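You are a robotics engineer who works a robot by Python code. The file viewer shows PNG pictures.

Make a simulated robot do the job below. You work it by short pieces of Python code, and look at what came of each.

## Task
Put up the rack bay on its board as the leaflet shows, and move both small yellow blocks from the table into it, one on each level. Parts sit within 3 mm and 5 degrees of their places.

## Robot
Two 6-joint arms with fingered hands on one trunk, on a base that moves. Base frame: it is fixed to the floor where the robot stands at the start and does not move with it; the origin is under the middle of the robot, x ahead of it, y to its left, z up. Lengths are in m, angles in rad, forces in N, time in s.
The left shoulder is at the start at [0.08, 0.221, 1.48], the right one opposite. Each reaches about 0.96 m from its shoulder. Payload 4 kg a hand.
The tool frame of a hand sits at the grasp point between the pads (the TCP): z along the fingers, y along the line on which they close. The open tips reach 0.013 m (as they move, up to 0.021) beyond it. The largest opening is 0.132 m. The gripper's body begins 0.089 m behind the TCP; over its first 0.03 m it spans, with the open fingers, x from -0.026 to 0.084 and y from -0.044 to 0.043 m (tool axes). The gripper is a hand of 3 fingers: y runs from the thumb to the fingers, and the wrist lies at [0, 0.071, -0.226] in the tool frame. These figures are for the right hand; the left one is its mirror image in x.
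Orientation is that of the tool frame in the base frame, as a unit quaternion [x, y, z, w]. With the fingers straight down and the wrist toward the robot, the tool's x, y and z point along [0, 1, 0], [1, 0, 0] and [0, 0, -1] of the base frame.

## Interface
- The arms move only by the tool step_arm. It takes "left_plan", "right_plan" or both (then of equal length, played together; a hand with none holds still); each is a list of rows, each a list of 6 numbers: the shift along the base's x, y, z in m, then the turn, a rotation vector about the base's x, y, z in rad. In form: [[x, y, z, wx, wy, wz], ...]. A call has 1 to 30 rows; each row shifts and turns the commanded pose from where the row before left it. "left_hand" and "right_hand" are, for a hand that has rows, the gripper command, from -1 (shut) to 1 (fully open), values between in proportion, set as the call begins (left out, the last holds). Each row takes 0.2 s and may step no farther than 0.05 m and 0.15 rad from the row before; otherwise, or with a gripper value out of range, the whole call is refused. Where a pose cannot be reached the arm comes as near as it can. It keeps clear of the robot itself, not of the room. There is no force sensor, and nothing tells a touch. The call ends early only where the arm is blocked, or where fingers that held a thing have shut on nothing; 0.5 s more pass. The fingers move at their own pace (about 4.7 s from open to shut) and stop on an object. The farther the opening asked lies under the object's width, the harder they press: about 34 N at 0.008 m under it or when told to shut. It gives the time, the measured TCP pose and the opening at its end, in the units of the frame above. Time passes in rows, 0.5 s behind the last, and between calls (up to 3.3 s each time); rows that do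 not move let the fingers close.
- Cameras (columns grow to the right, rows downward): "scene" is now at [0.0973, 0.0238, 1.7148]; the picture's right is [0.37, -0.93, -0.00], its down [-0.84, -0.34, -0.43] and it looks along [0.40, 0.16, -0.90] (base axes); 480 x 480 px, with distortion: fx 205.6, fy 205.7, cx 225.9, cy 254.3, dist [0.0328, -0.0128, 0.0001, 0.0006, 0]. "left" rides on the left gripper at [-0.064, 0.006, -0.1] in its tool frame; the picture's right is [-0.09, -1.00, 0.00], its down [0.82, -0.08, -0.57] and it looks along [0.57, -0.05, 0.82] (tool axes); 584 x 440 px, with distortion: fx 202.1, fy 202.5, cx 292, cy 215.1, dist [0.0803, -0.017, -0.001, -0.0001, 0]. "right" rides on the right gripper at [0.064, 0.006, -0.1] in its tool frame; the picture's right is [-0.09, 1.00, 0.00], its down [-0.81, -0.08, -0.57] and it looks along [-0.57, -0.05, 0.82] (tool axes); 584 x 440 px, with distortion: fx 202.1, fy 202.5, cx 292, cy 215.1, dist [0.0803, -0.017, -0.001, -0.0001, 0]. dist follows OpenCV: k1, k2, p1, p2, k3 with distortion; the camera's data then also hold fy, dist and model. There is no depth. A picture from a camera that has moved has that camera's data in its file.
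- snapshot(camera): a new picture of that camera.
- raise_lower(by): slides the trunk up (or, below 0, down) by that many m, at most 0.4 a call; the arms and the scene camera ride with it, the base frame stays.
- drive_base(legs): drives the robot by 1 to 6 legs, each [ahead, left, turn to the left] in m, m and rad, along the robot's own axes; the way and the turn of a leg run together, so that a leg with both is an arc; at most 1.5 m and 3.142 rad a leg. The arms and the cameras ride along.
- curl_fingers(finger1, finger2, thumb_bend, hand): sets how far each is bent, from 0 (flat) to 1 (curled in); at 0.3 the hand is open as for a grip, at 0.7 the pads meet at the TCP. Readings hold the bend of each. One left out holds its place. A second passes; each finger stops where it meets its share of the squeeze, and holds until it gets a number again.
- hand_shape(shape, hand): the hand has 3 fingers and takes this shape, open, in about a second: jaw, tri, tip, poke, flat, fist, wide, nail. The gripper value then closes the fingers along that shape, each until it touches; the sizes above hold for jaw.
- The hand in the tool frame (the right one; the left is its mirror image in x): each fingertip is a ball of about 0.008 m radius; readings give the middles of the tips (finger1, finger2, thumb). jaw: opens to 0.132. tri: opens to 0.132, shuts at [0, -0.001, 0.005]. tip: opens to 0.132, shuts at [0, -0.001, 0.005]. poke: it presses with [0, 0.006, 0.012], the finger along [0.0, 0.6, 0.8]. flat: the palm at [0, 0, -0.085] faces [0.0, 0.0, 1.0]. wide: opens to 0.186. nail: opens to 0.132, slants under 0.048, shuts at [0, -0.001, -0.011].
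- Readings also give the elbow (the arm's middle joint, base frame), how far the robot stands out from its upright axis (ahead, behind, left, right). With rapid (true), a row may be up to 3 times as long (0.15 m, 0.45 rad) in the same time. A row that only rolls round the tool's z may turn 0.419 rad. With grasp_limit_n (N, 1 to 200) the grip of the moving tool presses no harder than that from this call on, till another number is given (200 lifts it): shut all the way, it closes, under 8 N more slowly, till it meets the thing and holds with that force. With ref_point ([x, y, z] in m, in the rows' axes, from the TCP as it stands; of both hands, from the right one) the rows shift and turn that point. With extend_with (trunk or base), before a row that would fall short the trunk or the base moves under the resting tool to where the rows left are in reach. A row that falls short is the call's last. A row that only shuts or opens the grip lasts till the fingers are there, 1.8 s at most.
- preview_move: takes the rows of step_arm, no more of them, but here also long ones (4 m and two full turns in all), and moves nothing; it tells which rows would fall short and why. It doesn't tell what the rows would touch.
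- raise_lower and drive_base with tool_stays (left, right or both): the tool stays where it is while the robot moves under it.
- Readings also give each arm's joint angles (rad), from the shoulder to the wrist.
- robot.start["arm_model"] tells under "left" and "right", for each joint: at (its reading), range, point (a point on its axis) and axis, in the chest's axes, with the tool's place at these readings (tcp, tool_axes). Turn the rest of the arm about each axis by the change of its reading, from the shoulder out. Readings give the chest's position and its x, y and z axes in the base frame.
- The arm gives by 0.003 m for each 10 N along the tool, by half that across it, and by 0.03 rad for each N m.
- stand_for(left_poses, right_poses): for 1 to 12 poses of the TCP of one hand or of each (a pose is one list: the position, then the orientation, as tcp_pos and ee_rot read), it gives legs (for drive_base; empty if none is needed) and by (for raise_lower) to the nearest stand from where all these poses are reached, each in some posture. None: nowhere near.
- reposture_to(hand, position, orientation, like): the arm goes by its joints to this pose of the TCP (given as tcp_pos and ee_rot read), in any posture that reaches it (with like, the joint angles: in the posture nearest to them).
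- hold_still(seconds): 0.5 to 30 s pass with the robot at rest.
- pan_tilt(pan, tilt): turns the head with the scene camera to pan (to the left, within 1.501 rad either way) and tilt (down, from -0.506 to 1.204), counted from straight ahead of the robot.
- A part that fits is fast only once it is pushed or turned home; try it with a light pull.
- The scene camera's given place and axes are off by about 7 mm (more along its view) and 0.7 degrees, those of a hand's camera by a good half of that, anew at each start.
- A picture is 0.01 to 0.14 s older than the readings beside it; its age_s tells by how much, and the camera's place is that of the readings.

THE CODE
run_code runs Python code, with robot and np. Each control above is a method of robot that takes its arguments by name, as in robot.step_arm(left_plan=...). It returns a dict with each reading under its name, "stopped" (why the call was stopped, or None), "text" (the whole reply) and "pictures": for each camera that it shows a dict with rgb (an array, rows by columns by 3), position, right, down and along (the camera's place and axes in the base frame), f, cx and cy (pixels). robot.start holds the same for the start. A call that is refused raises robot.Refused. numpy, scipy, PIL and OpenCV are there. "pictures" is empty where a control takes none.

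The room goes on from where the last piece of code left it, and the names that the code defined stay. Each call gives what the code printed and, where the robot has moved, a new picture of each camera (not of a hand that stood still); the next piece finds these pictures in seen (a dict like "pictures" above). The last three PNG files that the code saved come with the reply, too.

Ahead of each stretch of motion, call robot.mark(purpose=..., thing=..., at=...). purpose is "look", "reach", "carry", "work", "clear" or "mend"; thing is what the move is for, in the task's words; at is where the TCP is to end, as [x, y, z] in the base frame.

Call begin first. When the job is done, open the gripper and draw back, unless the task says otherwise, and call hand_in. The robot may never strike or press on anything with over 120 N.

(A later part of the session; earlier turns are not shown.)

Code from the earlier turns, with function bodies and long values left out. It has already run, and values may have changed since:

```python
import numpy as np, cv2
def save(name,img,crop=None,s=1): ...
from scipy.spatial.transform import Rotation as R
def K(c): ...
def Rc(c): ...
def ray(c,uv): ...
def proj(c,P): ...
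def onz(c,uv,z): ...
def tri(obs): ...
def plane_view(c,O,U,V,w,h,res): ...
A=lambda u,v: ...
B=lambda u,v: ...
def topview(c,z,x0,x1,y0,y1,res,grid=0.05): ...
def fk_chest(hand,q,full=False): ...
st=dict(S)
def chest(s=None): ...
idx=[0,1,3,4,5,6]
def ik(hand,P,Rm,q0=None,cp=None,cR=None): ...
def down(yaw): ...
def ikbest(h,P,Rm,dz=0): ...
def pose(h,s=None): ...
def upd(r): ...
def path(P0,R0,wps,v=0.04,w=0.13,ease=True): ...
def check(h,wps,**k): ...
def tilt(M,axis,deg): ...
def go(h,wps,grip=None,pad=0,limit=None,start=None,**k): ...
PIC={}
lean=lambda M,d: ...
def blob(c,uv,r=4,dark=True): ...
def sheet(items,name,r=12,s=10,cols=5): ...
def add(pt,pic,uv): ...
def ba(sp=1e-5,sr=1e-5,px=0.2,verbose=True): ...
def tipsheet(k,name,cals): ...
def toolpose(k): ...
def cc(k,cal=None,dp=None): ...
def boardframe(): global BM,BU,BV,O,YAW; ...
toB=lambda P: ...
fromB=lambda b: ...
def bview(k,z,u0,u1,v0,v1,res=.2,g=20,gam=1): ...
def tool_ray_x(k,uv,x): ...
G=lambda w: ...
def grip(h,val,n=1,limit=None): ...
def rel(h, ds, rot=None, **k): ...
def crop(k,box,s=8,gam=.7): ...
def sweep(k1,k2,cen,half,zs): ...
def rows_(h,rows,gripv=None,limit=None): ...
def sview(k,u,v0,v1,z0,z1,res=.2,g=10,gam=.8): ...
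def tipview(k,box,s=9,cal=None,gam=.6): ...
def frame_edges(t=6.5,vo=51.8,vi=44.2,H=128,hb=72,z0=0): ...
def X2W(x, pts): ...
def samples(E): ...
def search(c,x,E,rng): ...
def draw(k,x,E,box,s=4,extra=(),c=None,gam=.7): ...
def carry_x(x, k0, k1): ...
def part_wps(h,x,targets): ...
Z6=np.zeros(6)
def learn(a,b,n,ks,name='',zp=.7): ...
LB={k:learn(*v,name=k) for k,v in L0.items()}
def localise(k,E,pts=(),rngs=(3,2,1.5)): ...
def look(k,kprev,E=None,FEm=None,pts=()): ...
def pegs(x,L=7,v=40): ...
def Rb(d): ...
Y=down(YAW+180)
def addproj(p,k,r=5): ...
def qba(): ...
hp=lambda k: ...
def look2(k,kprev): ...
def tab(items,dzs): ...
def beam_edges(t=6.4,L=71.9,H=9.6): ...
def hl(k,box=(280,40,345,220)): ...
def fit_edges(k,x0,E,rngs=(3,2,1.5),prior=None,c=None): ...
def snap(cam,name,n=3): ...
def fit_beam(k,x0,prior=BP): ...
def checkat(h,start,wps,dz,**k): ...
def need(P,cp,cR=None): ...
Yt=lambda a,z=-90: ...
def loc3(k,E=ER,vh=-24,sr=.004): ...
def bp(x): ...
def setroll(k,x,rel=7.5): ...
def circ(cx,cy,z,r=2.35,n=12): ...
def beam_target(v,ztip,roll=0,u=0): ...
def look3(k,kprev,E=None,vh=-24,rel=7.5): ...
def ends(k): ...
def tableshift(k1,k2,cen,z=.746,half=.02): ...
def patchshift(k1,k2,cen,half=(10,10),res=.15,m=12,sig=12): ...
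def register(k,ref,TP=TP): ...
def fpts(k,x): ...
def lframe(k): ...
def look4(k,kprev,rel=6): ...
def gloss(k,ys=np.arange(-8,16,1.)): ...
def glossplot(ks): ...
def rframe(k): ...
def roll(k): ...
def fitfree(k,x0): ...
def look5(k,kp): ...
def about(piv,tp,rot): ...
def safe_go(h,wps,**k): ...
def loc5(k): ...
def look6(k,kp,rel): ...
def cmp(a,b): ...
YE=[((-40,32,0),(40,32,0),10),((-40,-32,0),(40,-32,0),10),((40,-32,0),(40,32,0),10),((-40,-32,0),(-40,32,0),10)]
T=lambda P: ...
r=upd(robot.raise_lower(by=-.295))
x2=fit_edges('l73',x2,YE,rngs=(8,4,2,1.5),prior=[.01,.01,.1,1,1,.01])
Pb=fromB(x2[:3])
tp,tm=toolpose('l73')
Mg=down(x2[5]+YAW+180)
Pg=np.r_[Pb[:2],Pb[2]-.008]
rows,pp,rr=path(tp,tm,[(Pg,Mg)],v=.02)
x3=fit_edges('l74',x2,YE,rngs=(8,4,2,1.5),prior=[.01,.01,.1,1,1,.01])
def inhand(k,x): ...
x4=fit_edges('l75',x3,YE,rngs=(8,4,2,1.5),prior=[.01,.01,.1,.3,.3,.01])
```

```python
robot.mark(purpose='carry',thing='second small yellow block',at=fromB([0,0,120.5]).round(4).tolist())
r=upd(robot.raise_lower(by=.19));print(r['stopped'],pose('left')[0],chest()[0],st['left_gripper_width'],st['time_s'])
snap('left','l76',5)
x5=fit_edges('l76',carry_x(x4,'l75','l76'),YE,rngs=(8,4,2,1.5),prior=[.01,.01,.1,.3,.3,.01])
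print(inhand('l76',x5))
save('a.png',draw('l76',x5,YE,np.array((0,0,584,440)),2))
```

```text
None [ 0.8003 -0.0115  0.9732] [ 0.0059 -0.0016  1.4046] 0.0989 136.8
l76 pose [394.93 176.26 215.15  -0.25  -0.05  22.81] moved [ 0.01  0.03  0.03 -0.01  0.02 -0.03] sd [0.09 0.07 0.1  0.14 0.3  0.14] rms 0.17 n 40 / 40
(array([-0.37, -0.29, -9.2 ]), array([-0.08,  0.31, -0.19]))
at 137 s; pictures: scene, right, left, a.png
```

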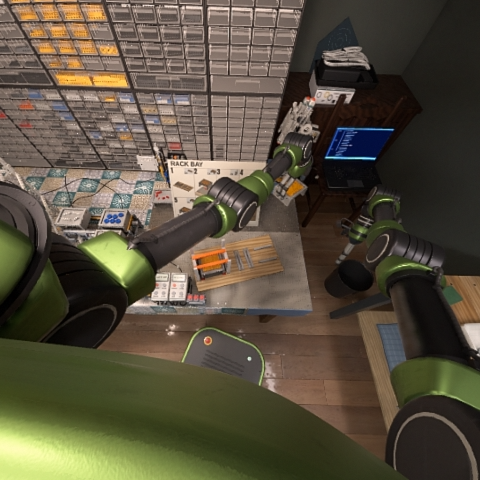

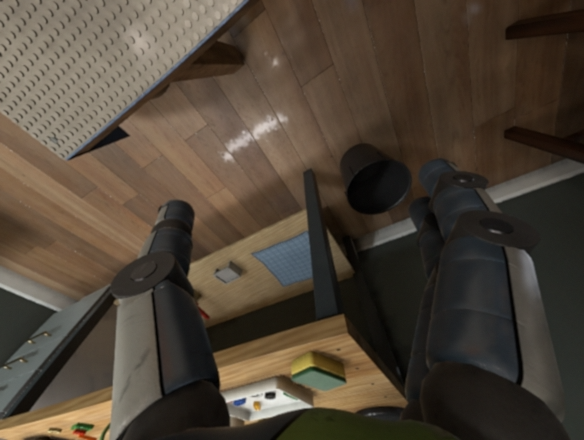

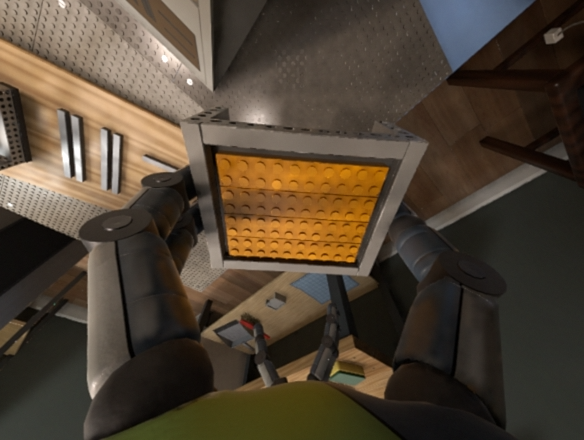

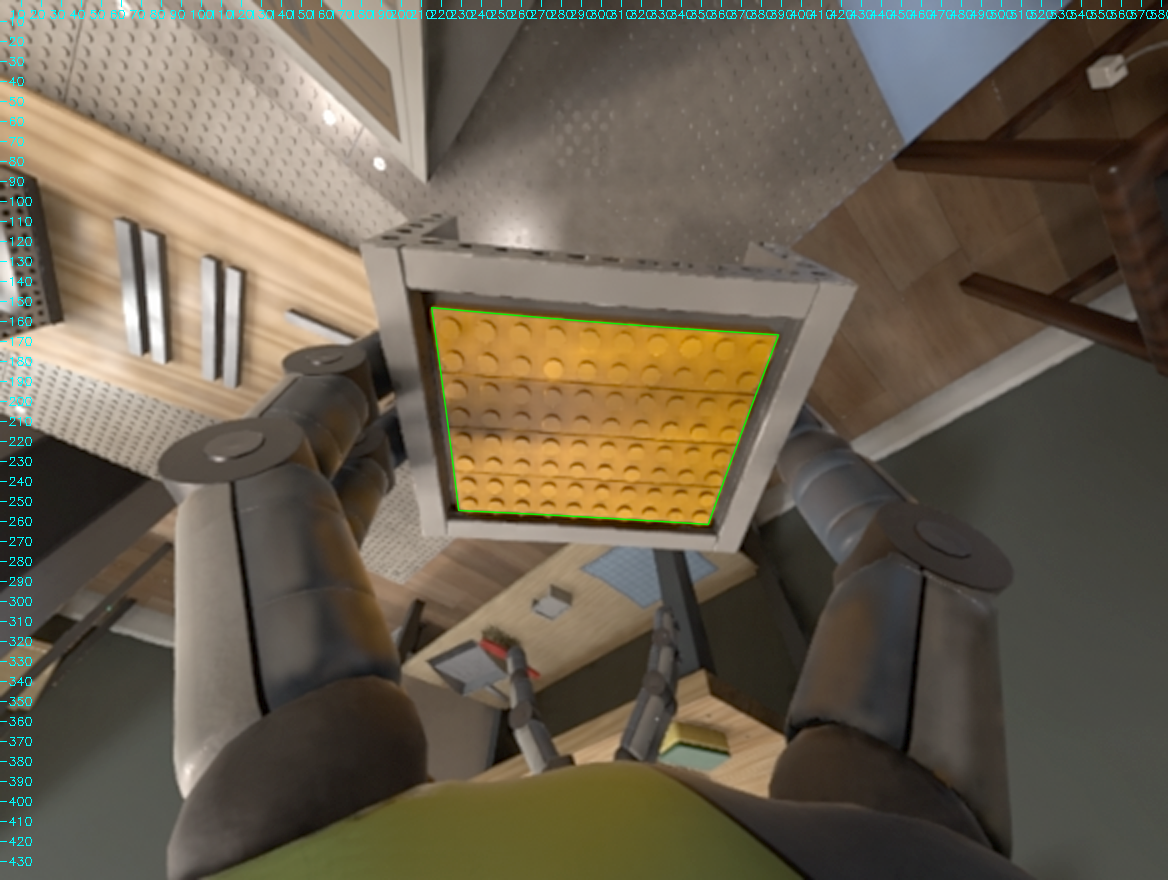

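```python
rows1,pp,rr=path(*pose('left'),[(fromB([70,28,192]),Rb([0,0,3])@Y),(fromB([12,4,186]),Y)],v=.042)
tail=[(-10,-4,-6),(-2,-.5,-10),(0,0,-18),(0,0,-12)]
plan=rows1.tolist()+[list(BM@np.array(t)/1e3)+[0,0,0] for t in tail]
tx=robot.preview_move(left_plan=plan)['text'];print(len(plan),tx[:60]);assert 'every row is in reach' in tx
r=upd(robot.step_arm(left_plan=plan));print(r['stopped'],toB(pose('left')[0]),st['left_gripper_width'],st['time_s'])
snap('left','l77',6)
x6=fit_edges('l77',carry_x(x5,'l76','l77'),YE,rngs=(8,4,2,1.5),prior=[.01,.01,.1,.3,.3,.01])
print(inhand('l77',x6))
save('a.png',PIC['l77']['rgb'],None,2)
```

```text
16 every row is in reach
left fingertips at the last pose, as n
None [ -0.2993  -0.9478 141.7295] 0.0989 141.3
l77 pose [  0.18  -0.64 150.7   -0.44   0.44  -0.  ] moved [ 0.03  0.06 -0.   -0.13 -0.08  0.01] sd [0.09 0.06 0.1  0.14 0.3  0.14] rms 0.15 n 40 / 40
(array([-0.43, -0.32, -9.2 ]), array([ 0.  ,  0.44, -0.2 ]))
at 141 s; pictures: scene, left, a.png
```

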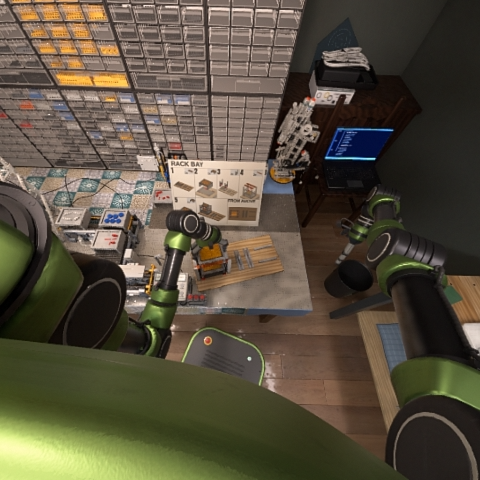

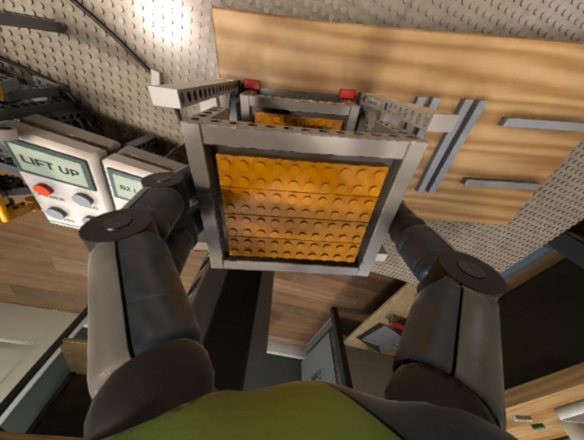

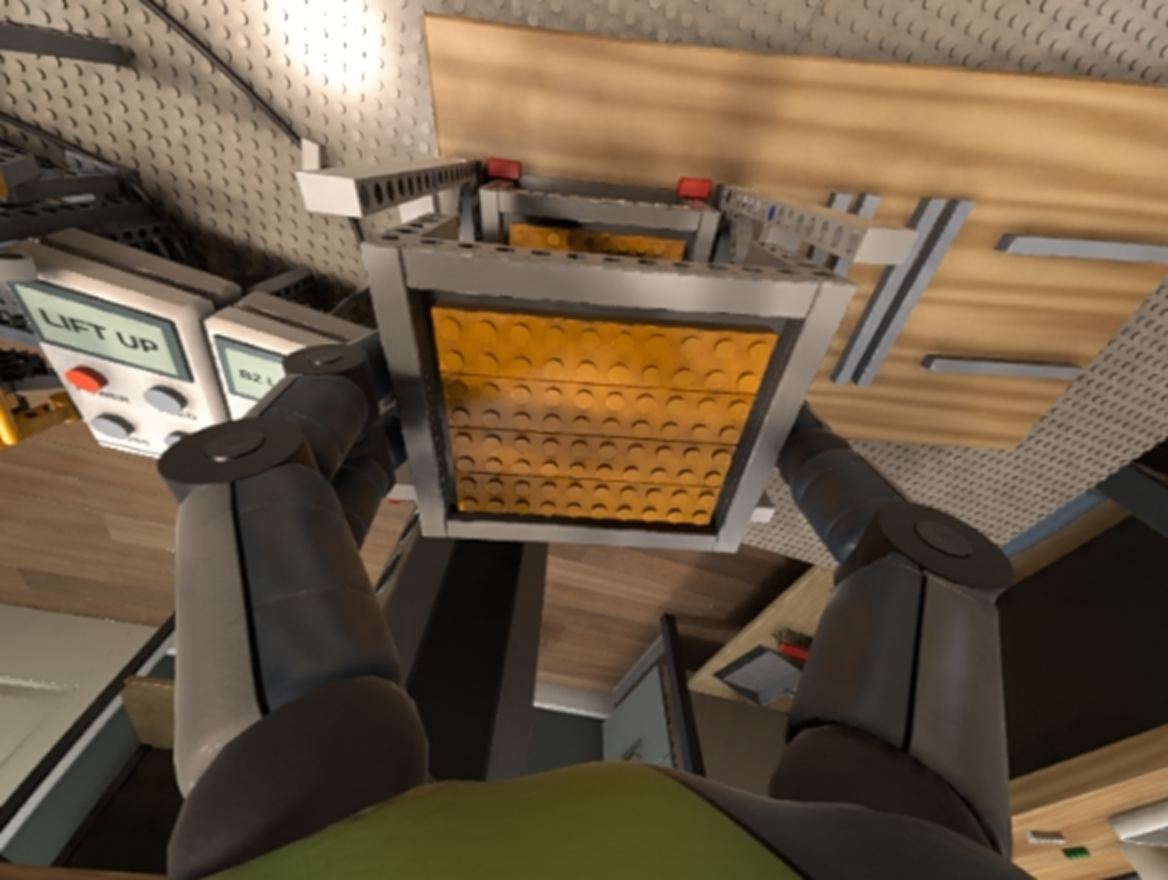

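```python
def ptop(su,sv):
    a,b,c,d=su*61.7,su*74.5,sv*44.1,sv*51.8
    return [((a,c,128),(b,c,128),8),((a,d,128),(b,d,128),8),((a,c,128),(a,d,128),5),((b,c,128),(b,d,128),5)]
E77=ptop(1,1)+ptop(-1,1)+[LB[k] for k in ('bFar','bLeft','rLfar','rLnear','rRfar','rRnear','r1far','r2far')]+[((100,98.32,-9.12),(260,98.32,-9.12),10),((74.5,-44.1,128),(74.5,-51.8,128),3),((69,-51.8,128),(74.5,-51.8,128),4),((-65,-51.8,128),(-73,-51.8,128),4)]
loc3('l77',E77,0)
x6=fit_edges('l77',x6,YE,rngs=(8,4,2,1.5),prior=[.01,.01,.1,.3,.3,.01])
for nm,e in (('L',ptop(-1,1)),('R',ptop(1,1))): print(nm,end=' ');fit_edges('l77',Z6,e,prior=[.01,.01,100,100,100,100])
save('a.png',draw('l77',Z6,E77,np.array((130,0,480,280)),3.4))
```

```text
l77 dp [-1.66  0.5  -0.97] [-5.8 -1.7  2. ] rms 0.22
l77 pose [ -0.81  -0.31 149.92  -0.53   0.19   0.08] moved [-0.98  0.34 -0.78 -0.1  -0.25  0.09] sd [0.09 0.06 0.1  0.14 0.3  0.14] rms 0.15 n 40 / 40
L l77 pose [ 0.05 -0.   -0.   -0.   -0.    0.  ] moved [ 0.05 -0.   -0.   -0.   -0.    0.  ] sd [0.05 0.03 0.   0.   0.   0.  ] rms 0.16 n 26 / 26
R l77 pose [-0.01  0.02  0.   -0.    0.    0.  ] moved [-0.01  0.02  0.   -0.    0.    0.  ] sd [0.06 0.04 0.   0.   0.   0.  ] rms 0.22 n 26 / 26
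at 141 s; pictures: a.png
```

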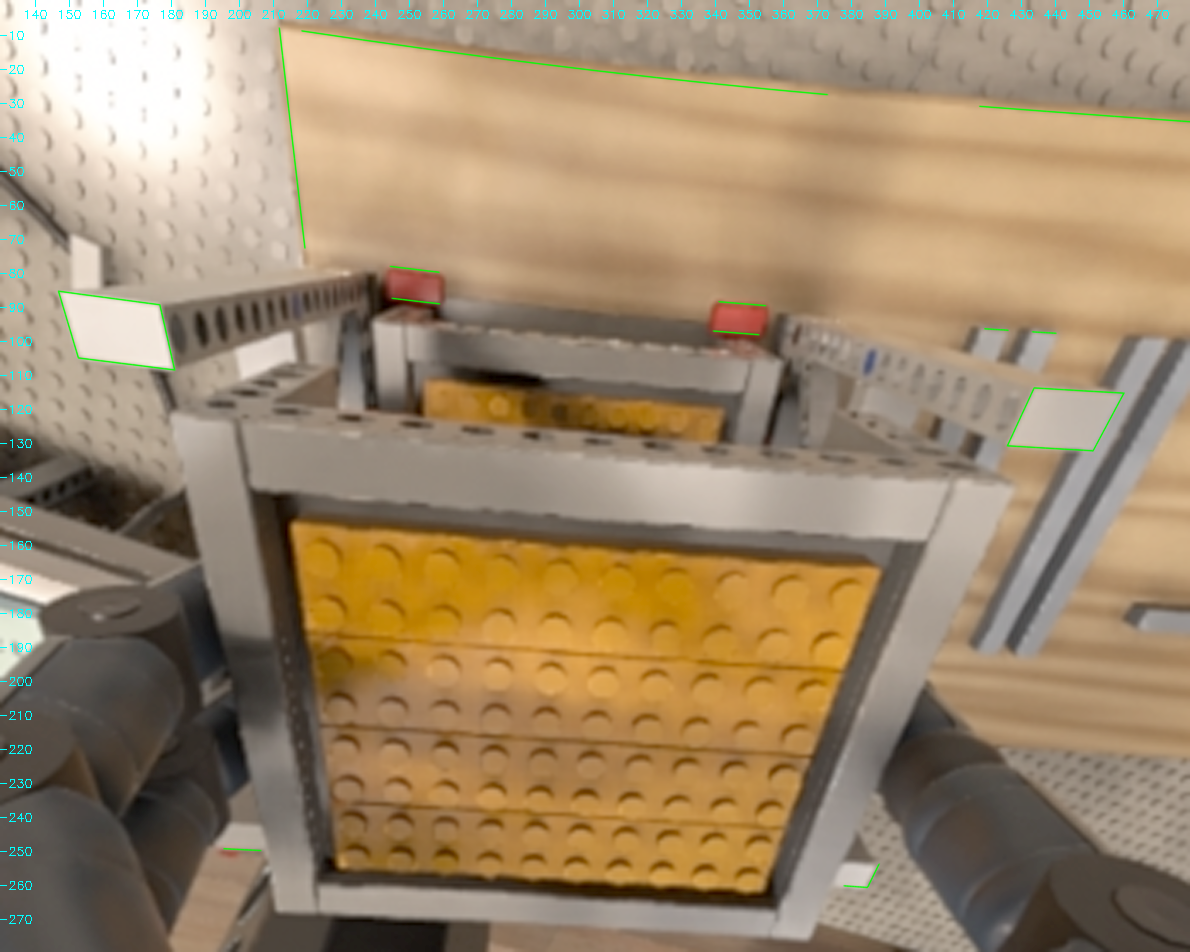

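```python
rows_('left',[(.8,.3,-9,.35,-.15,-.05),(0,0,-7.5),(0,0,-3.3),(0,0,-1.6)])
snap('left','l78',6)
E78=ptop(1,1)+ptop(-1,1)+[LB[k] for k in ('rLfar','rLnear','rRfar','rRnear')]+[((-30,98.15,-9.01),(60,98.15,-9.01),10),((-80.19,70,-8.23),(-80.19,90,-8.23),5),((100,98.32,-9.12),(240,98.32,-9.12),10)]
loc3('l78',E78,0)
x7=fit_edges('l78',carry_x(x6,'l77','l78'),YE,rngs=(8,4,2,1.5),prior=[.01,.01,.1,.3,.3,.01])
save('a.png',draw('l78',Z6,E78,np.array((100,0,510,300)),2.9))
```

```text
None B [  0.6   0.6 119.1] z-axis [-0.006  0.006 -1.   ] w 0.0989 [[-0.0124, 0.0579, 0.0054], [0.0125, 0.0578, 0.0054], [-0.0006, -0.0579, 0.0036]] 142.5
l78 dp [-2.21  0.04 -0.16] [-9.7 -4.   1.8] rms 0.21
l78 pose [ -1.07   0.1  128.51  -0.15  -0.28   0.13] moved [-0.04 -0.01 -0.01 -0.01 -0.1   0.01] sd [0.09 0.06 0.1  0.14 0.3  0.13] rms 0.14 n 40 / 40
at 143 s; pictures: scene, left, a.png
```

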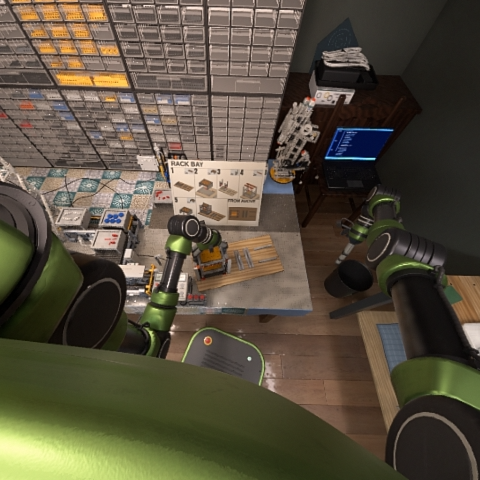

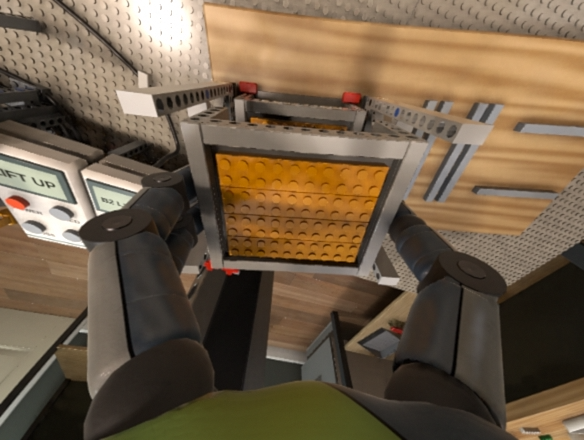

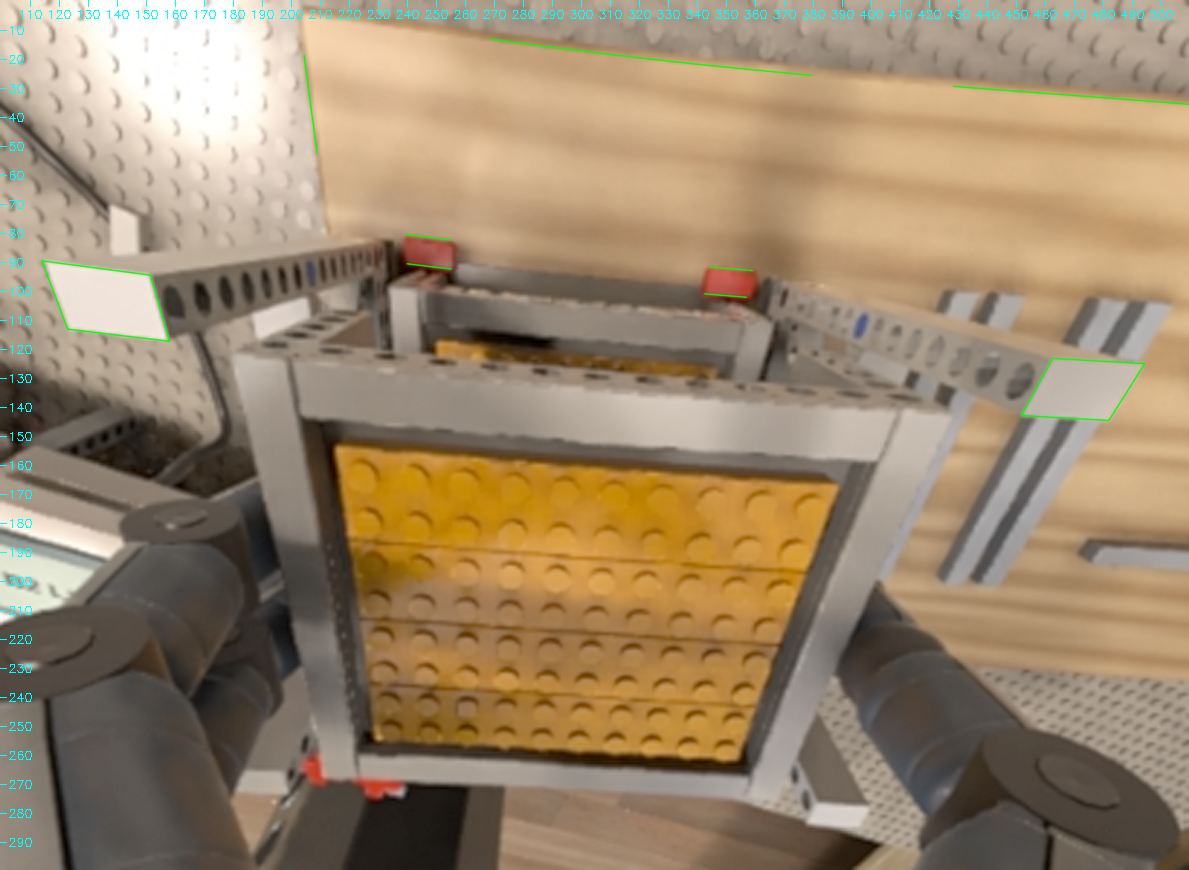

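```python
PE=fromB([150,70,205])
robot.mark(purpose='clear',thing='second small yellow block',at=PE.round(4).tolist())
grip('left',G(.122),1)
snap('left','l79',6)
loc3('l79',E78,0)
x8=fit_edges('l79',x7,YE,rngs=(8,4,2,1.5),prior=[.01,.01,.1,.3,.3,.01])
save('a.png',draw('l79',Z6,E78,np.array((100,0,510,300)),2.9))
```

```text
None [0.4258 0.2031 0.8861] w 0.122 [[-0.0118, 0.0684, 0.0051], [0.0125, 0.0689, 0.0047], [0.0005, -0.0707, 0.0045]] [0.33, 0.33, 0.33] 143.8
l79 dp [-2.27  0.08 -0.11] [-10.2  -3.4   1.7] rms 0.22
l79 pose [  0.29   1.83 131.73  -1.42  -0.79   0.12] moved [ 1.38  1.72  3.22 -1.28 -0.52 -0.  ] sd [0.1  0.06 0.1  0.15 0.31 0.15] rms 0.26 n 40 / 40
at 144 s; pictures: scene, left, a.png
```

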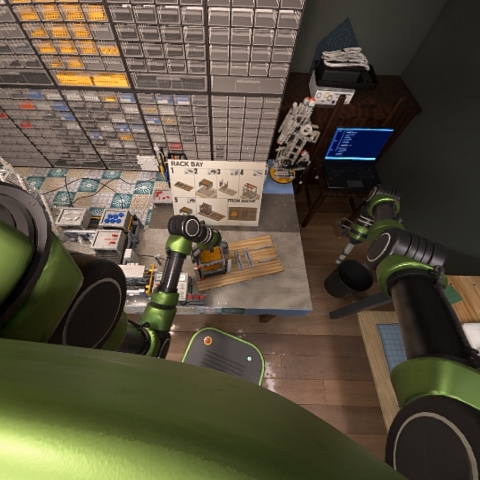

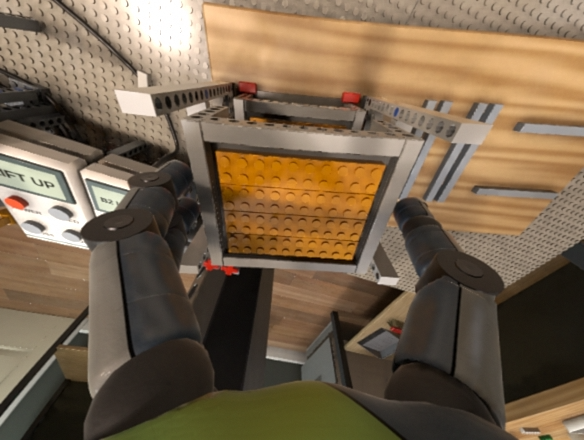

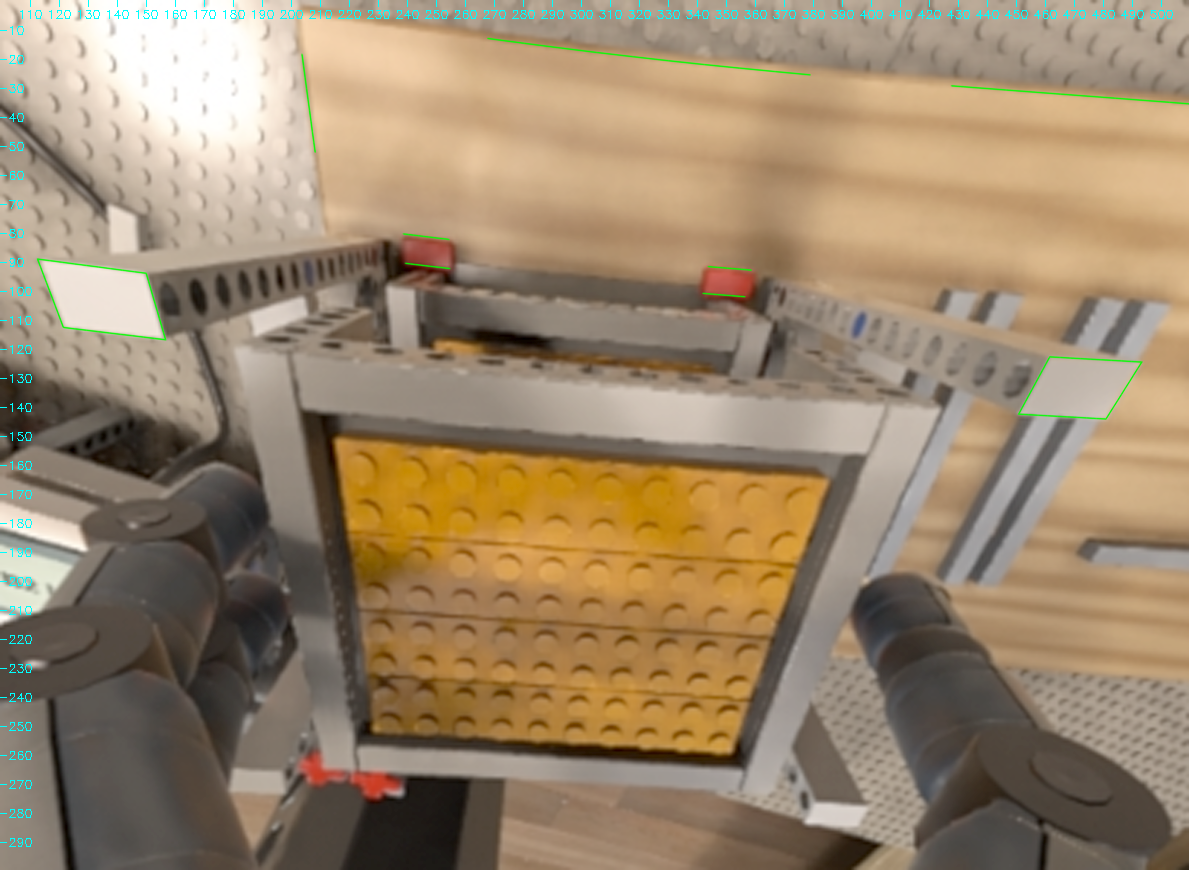

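```python
x8=fit_edges('l79',x7+[-.3,0,-1,0,0,0],YE,rngs=(2.5,2,1.5),prior=[.01,.01,.1,.3,.3,.01])
RIM=[((-51.8,-43.8,.7),(51.8,-43.8,.7),10),((-51.8,-40,.7),(-51.8,40,.7),10),((51.8,-40,.7),(51.8,40,.7),10)]
for k,x in (('l78',x7),('l79',x8)): fit_edges(k,x,YE+RIM,rngs=(2,1.5),prior=[.01,.01,.1,.3,.3,.01])
save('a.png',draw('l79',x8,YE+RIM,np.array((160,90,450,300)),4.1))
save('b.png',draw('l78',x7,YE+RIM,np.array((160,90,450,300)),4.1))
```

```text
l79 pose [ -1.45   0.17 126.33  -0.5   -0.47   0.05] moved [-0.09  0.07 -1.18 -0.35 -0.2  -0.08] sd [0.09 0.07 0.1  0.15 0.31 0.14] rms 0.23 n 40 / 40
l78 pose [ -1.1    0.23 128.76   0.03  -0.28   0.19] moved [-0.03  0.12  0.25  0.18 -0.    0.06] sd [0.07 0.05 0.07 0.1  0.17 0.1 ] rms 0.27 n 70 / 70
l79 pose [ -1.44   0.36 126.66  -0.25  -0.33   0.09] moved [0.01 0.19 0.33 0.25 0.15 0.04] sd [0.07 0.06 0.07 0.1  0.18 0.1 ] rms 0.36 n 69 / 70
at 144 s; pictures: a.png, b.png
```

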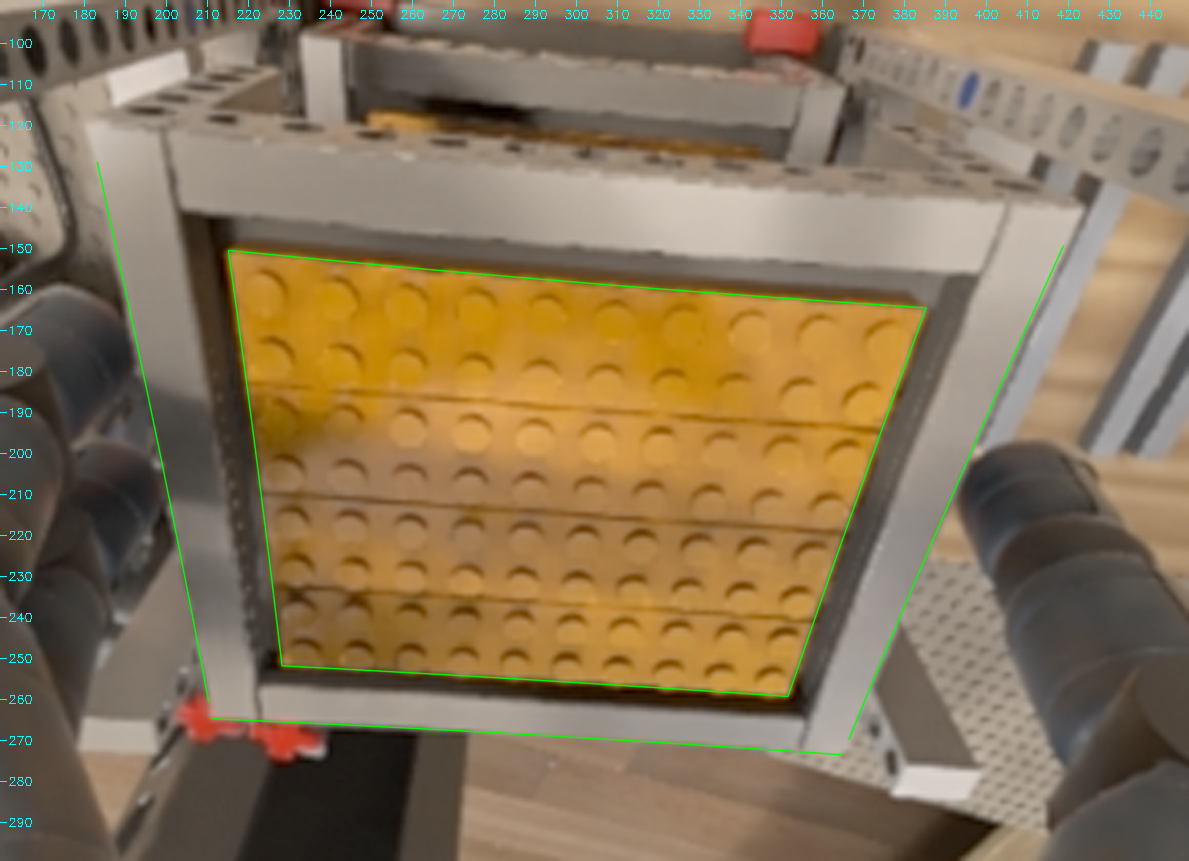

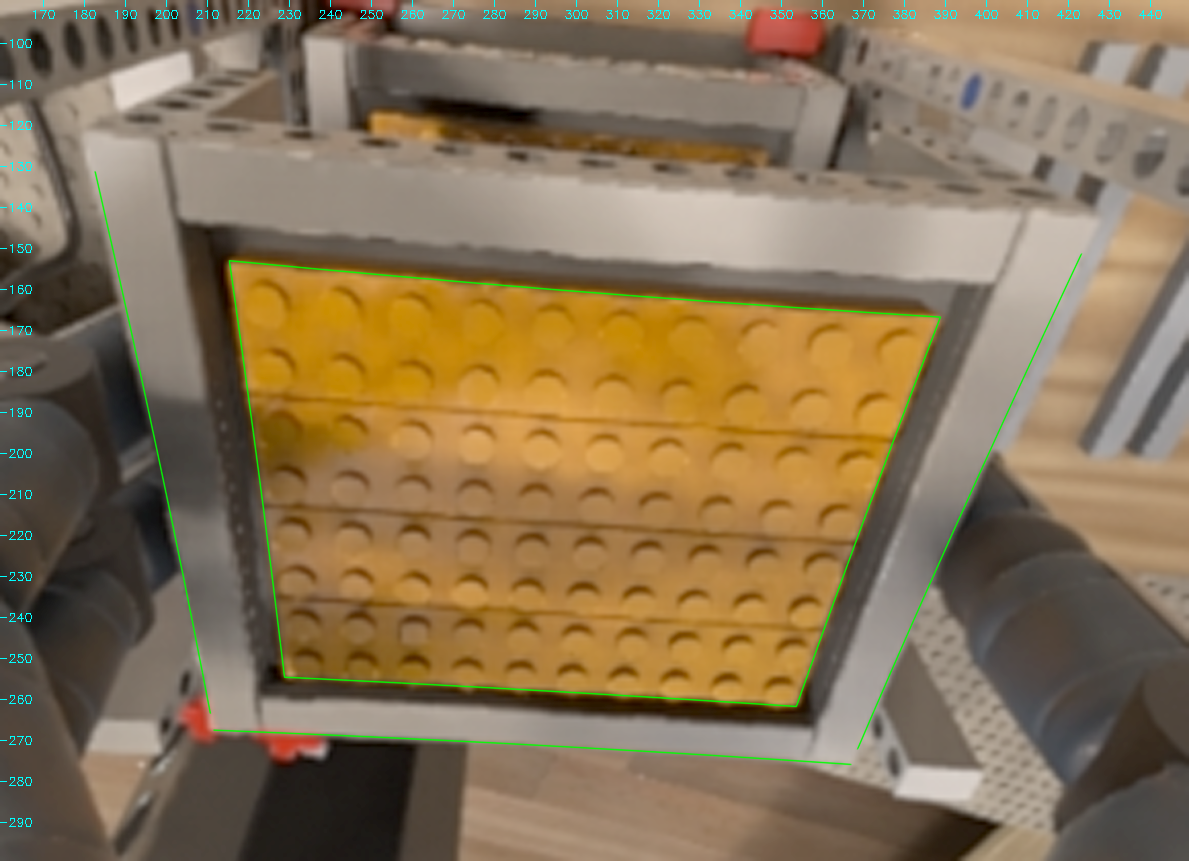

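```python
p,m=pose('left');b=toB(p)
PE=fromB([10,140,210])
robot.mark(purpose='clear',thing='second small yellow block',at=PE.round(4).tolist())
safe_go('left',[(fromB(b+[0,1,36]),m),(fromB([2,30,188]),Y),(PE,Y)],v=.035)
snap('left','l80',8);snap('scene','s7',6)
save('a.png',PIC['l80']['rgb'],None,2)
save('b.png',crop('l80',(205,150,385,330),6.5))
save('c.png',crop('s7',(120,130,330,330),5.5))
```

```text
left at [0.5426 0.2779 0.9792] err mm [-1.  -0.4  2.1] rot deg [-0.33 -0.11 -0.18] w 0.122 t 145.8
at 146 s; pictures: scene, left, a.png, b.png, c.png
```

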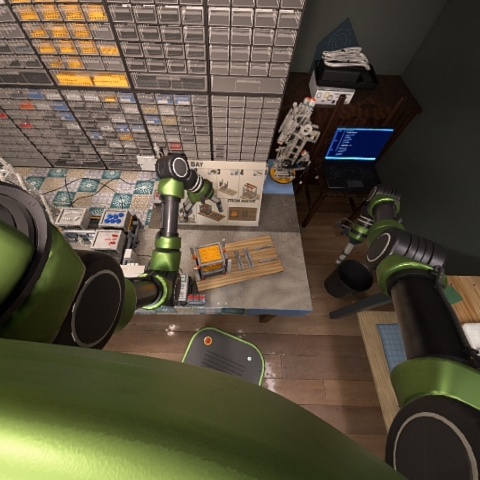

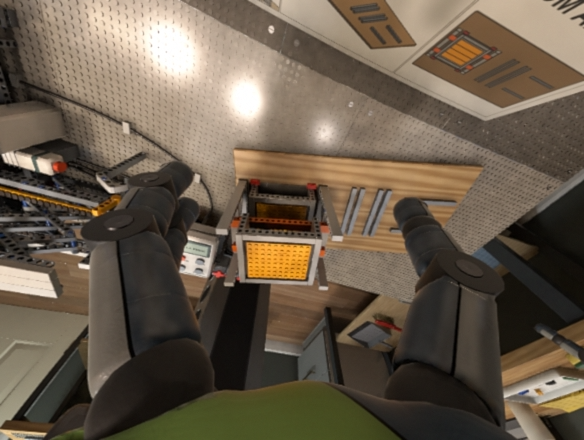

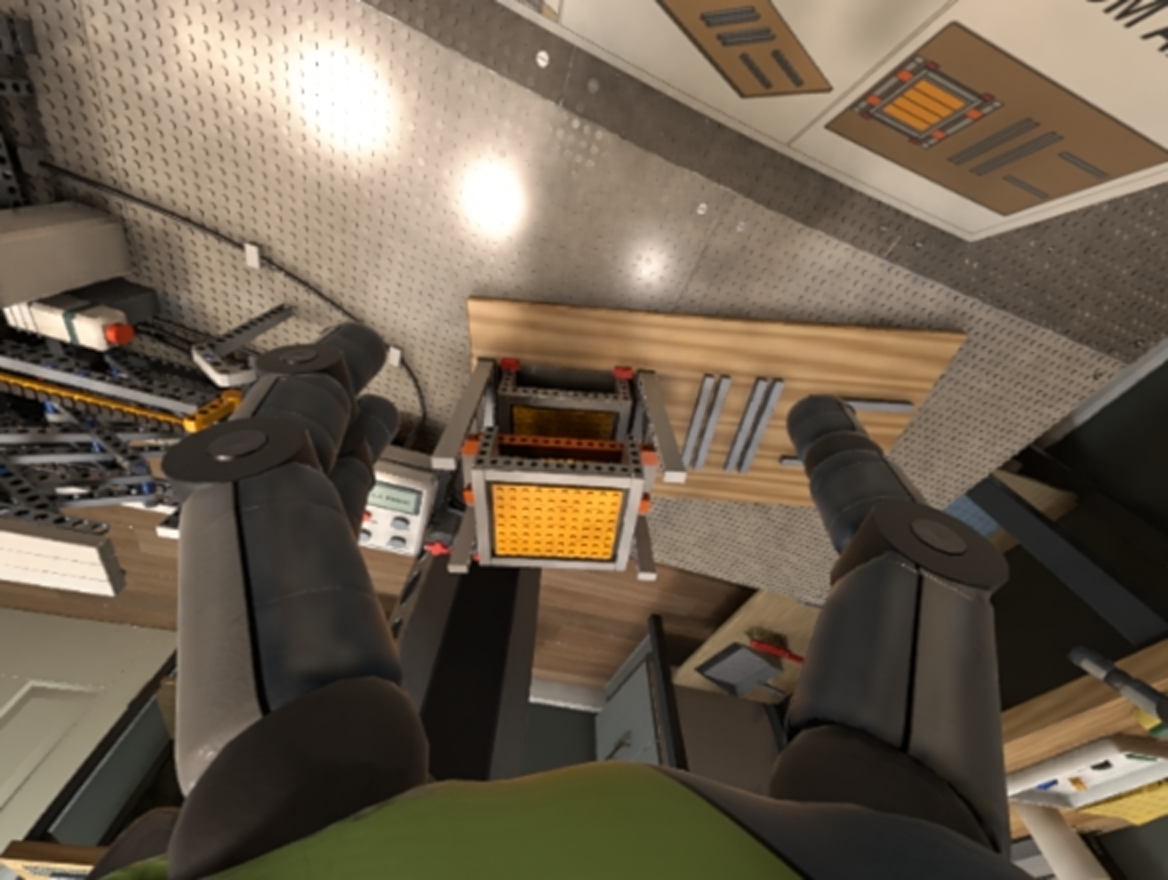

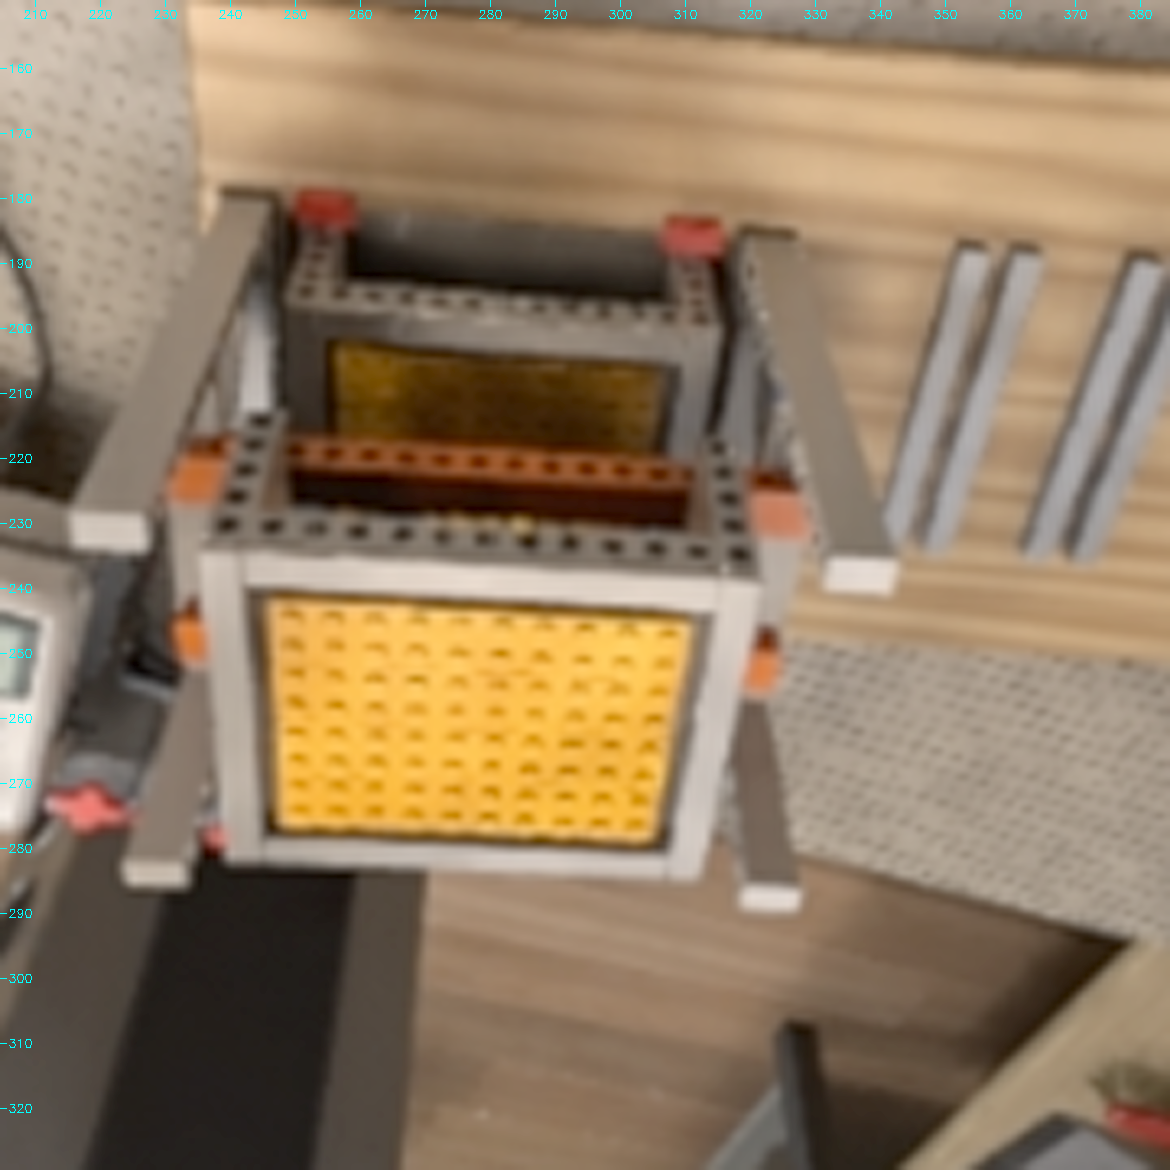

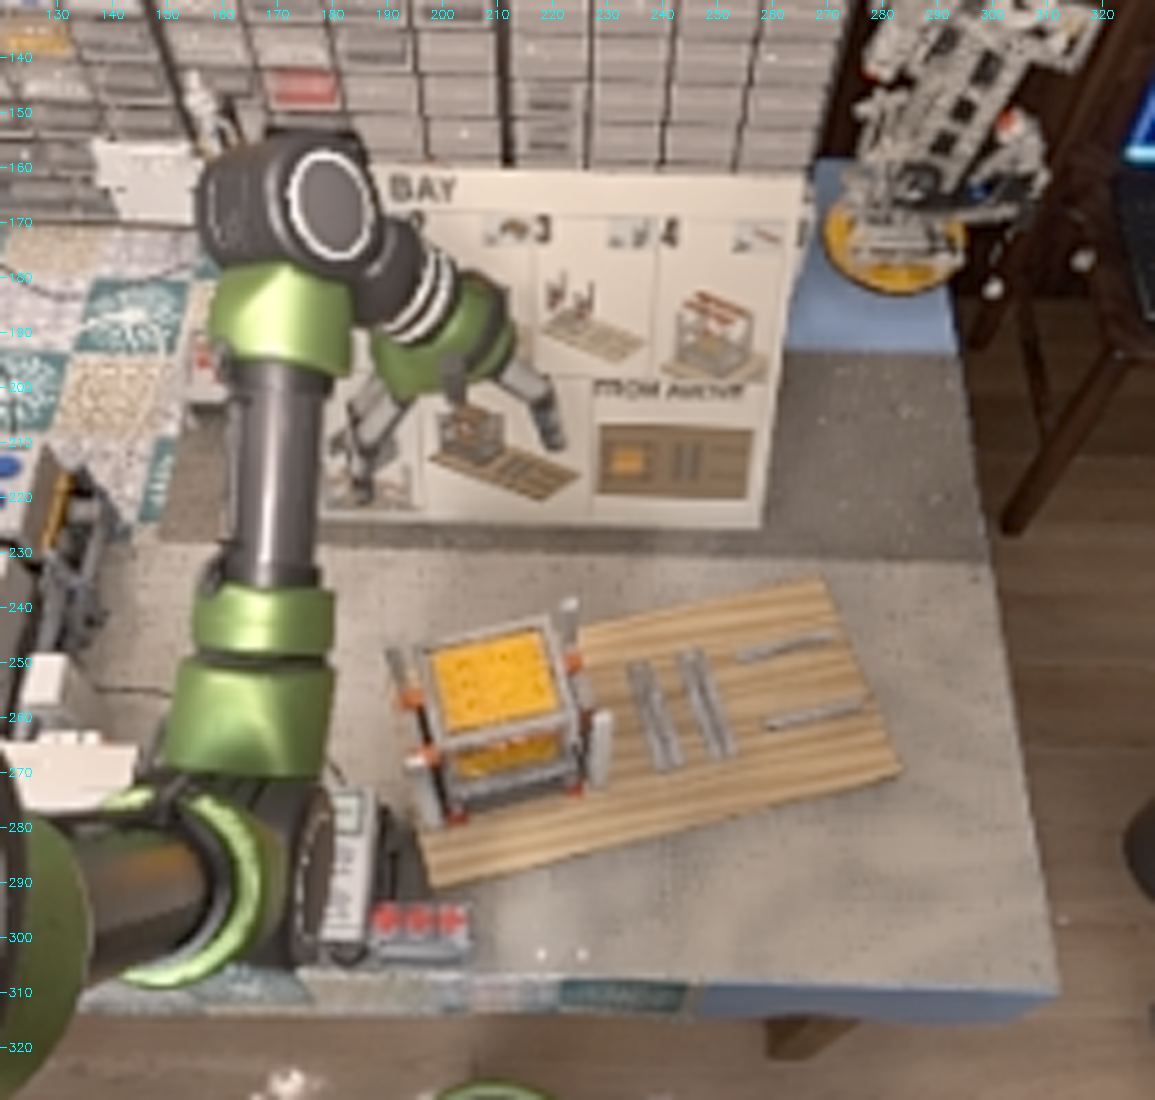

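```python
EBd=[LB[k] for k in ('bFar','bFar2','bLeft','rLfar','rLnear','rRfar','rRnear','r1far','r2far','r1l','r1r','r2r')]+[((120,-98.8,-9.3),(200,-98.8,-9.3),8)]
loc3('l80',EBd+ptop(1,1)+ptop(-1,1)+ptop(1,-1)+ptop(-1,-1),0)
fix=[.01,100,.01,100,100,100]
for nm,s in (('left frame',-1),('right frame',1)):
    print(nm,end=' ');fit_edges('l80',Z6,ptop(s,1)+ptop(s,-1),rngs=(2,1.5),prior=fix)
allE=[]
for nm,v in (('far beam',24),('near beam',-24)):
    for s in (-1,1):
        e=[((s*65,v+6.335,81.6),(s*71,v+6.335,81.6),5),((s*65,v-6.335,81.6),(s*71,v-6.335,81.6),5),((s*71.9,v-5,81.6),(s*71.9,v+5,81.6),5)]
        allE+=e;print(nm,s,end=' ');fit_edges('l80',Z6,e,rngs=(2,1.5),prior=fix)
print('upper',end=' ');xu=fit_edges('l80',x8,YE,rngs=(2,1.5),prior=[.01,.01,5,5,5,.01])
print('lower',end=' ');fit_edges('l80',np.r_[0,0,37.7,0,0,0],[YE[0],((40,10,0),(40,32,0),6),((-40,10,0),(-40,32,0),6)],rngs=(2,1.5),prior=[.01,.01,5,5,5,.01])
save('a.png',draw('l80',Z6,EBd+ptop(1,1)+ptop(-1,1)+ptop(1,-1)+ptop(-1,-1)+allE,np.array((205,145,385,300)),6.5))
save('b.png',np.hstack([PIC['s0']['rgb'][100:340,20:340],PIC['s6']['rgb'][100:340,20:340]]),None,2.4)
print(st['left_elbow'],st['left_gripper_width'],st['right_gripper_width'])
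```

```text
l80 dp [-2.45  0.45 -1.92] [-7.5  1.5  3.9] rms 0.24
left frame l80 pose [ 0.36  0.    0.35 -0.    0.   -0.  ] moved [ 0.36  0.    0.35 -0.    0.   -0.  ] sd [0.09 0.   0.1  0.   0.   0.  ] rms 0.18 n 52 / 52
right frame l80 pose [-0.37  0.    0.06 -0.   -0.    0.  ] moved [-0.37  0.    0.06 -0.   -0.    0.  ] sd [0.1 0.  0.1 0.  0.  0. ] rms 0.16 n 52 / 52
far beam -1 l80 pose [ 1.16 -0.    0.04  0.   -0.    0.  ] moved [ 1.16 -0.    0.04  0.   -0.    0.  ] sd [0.24 0.   0.23 0.   0.   0.  ] rms 0.29 n 15 / 15
far beam 1 l80 pose [ 0.48 -0.   -0.02  0.   -0.   -0.  ] moved [ 0.48 -0.   -0.02  0.   -0.   -0.  ] sd [0.26 0.   0.25 0.   0.   0.  ] rms 0.13 n 15 / 15
near beam -1 l80 pose [-0.11  0.    1.84 -0.    0.   -0.  ] moved [-0.11  0.    1.84 -0.    0.   -0.  ] sd [0.23 0.   0.33 0.   0.   0.  ] rms 0.49 n 15 / 15
near beam 1 l80 pose [-1.14  0.    2.94 -0.   -0.    0.  ] moved [-1.14  0.    2.94 -0.   -0.    0.  ] sd [0.26 0.   0.43 0.   0.   0.  ] rms 0.67 n 15 / 15
upper l80 pose [ -1.06  -0.26 126.35  -0.52  -0.47   0.43] moved [ 0.39 -0.43  0.01 -0.02  0.    0.38] sd [0.09 0.14 0.06 0.06 0.06 0.28] rms 0.12 n 40 / 40
lower l80 pose [-0.23  2.84 37.7   0.   -0.    0.28] moved [-0.23  2.84  0.    0.   -0.    0.28] sd [0.25 0.18 0.06 0.06 0.06 0.55] rms 0.11 n 22 / 22
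[0.2038, 0.2557, 1.0492] 0.122 0.1319
at 146 s; pictures: a.png, b.png
```

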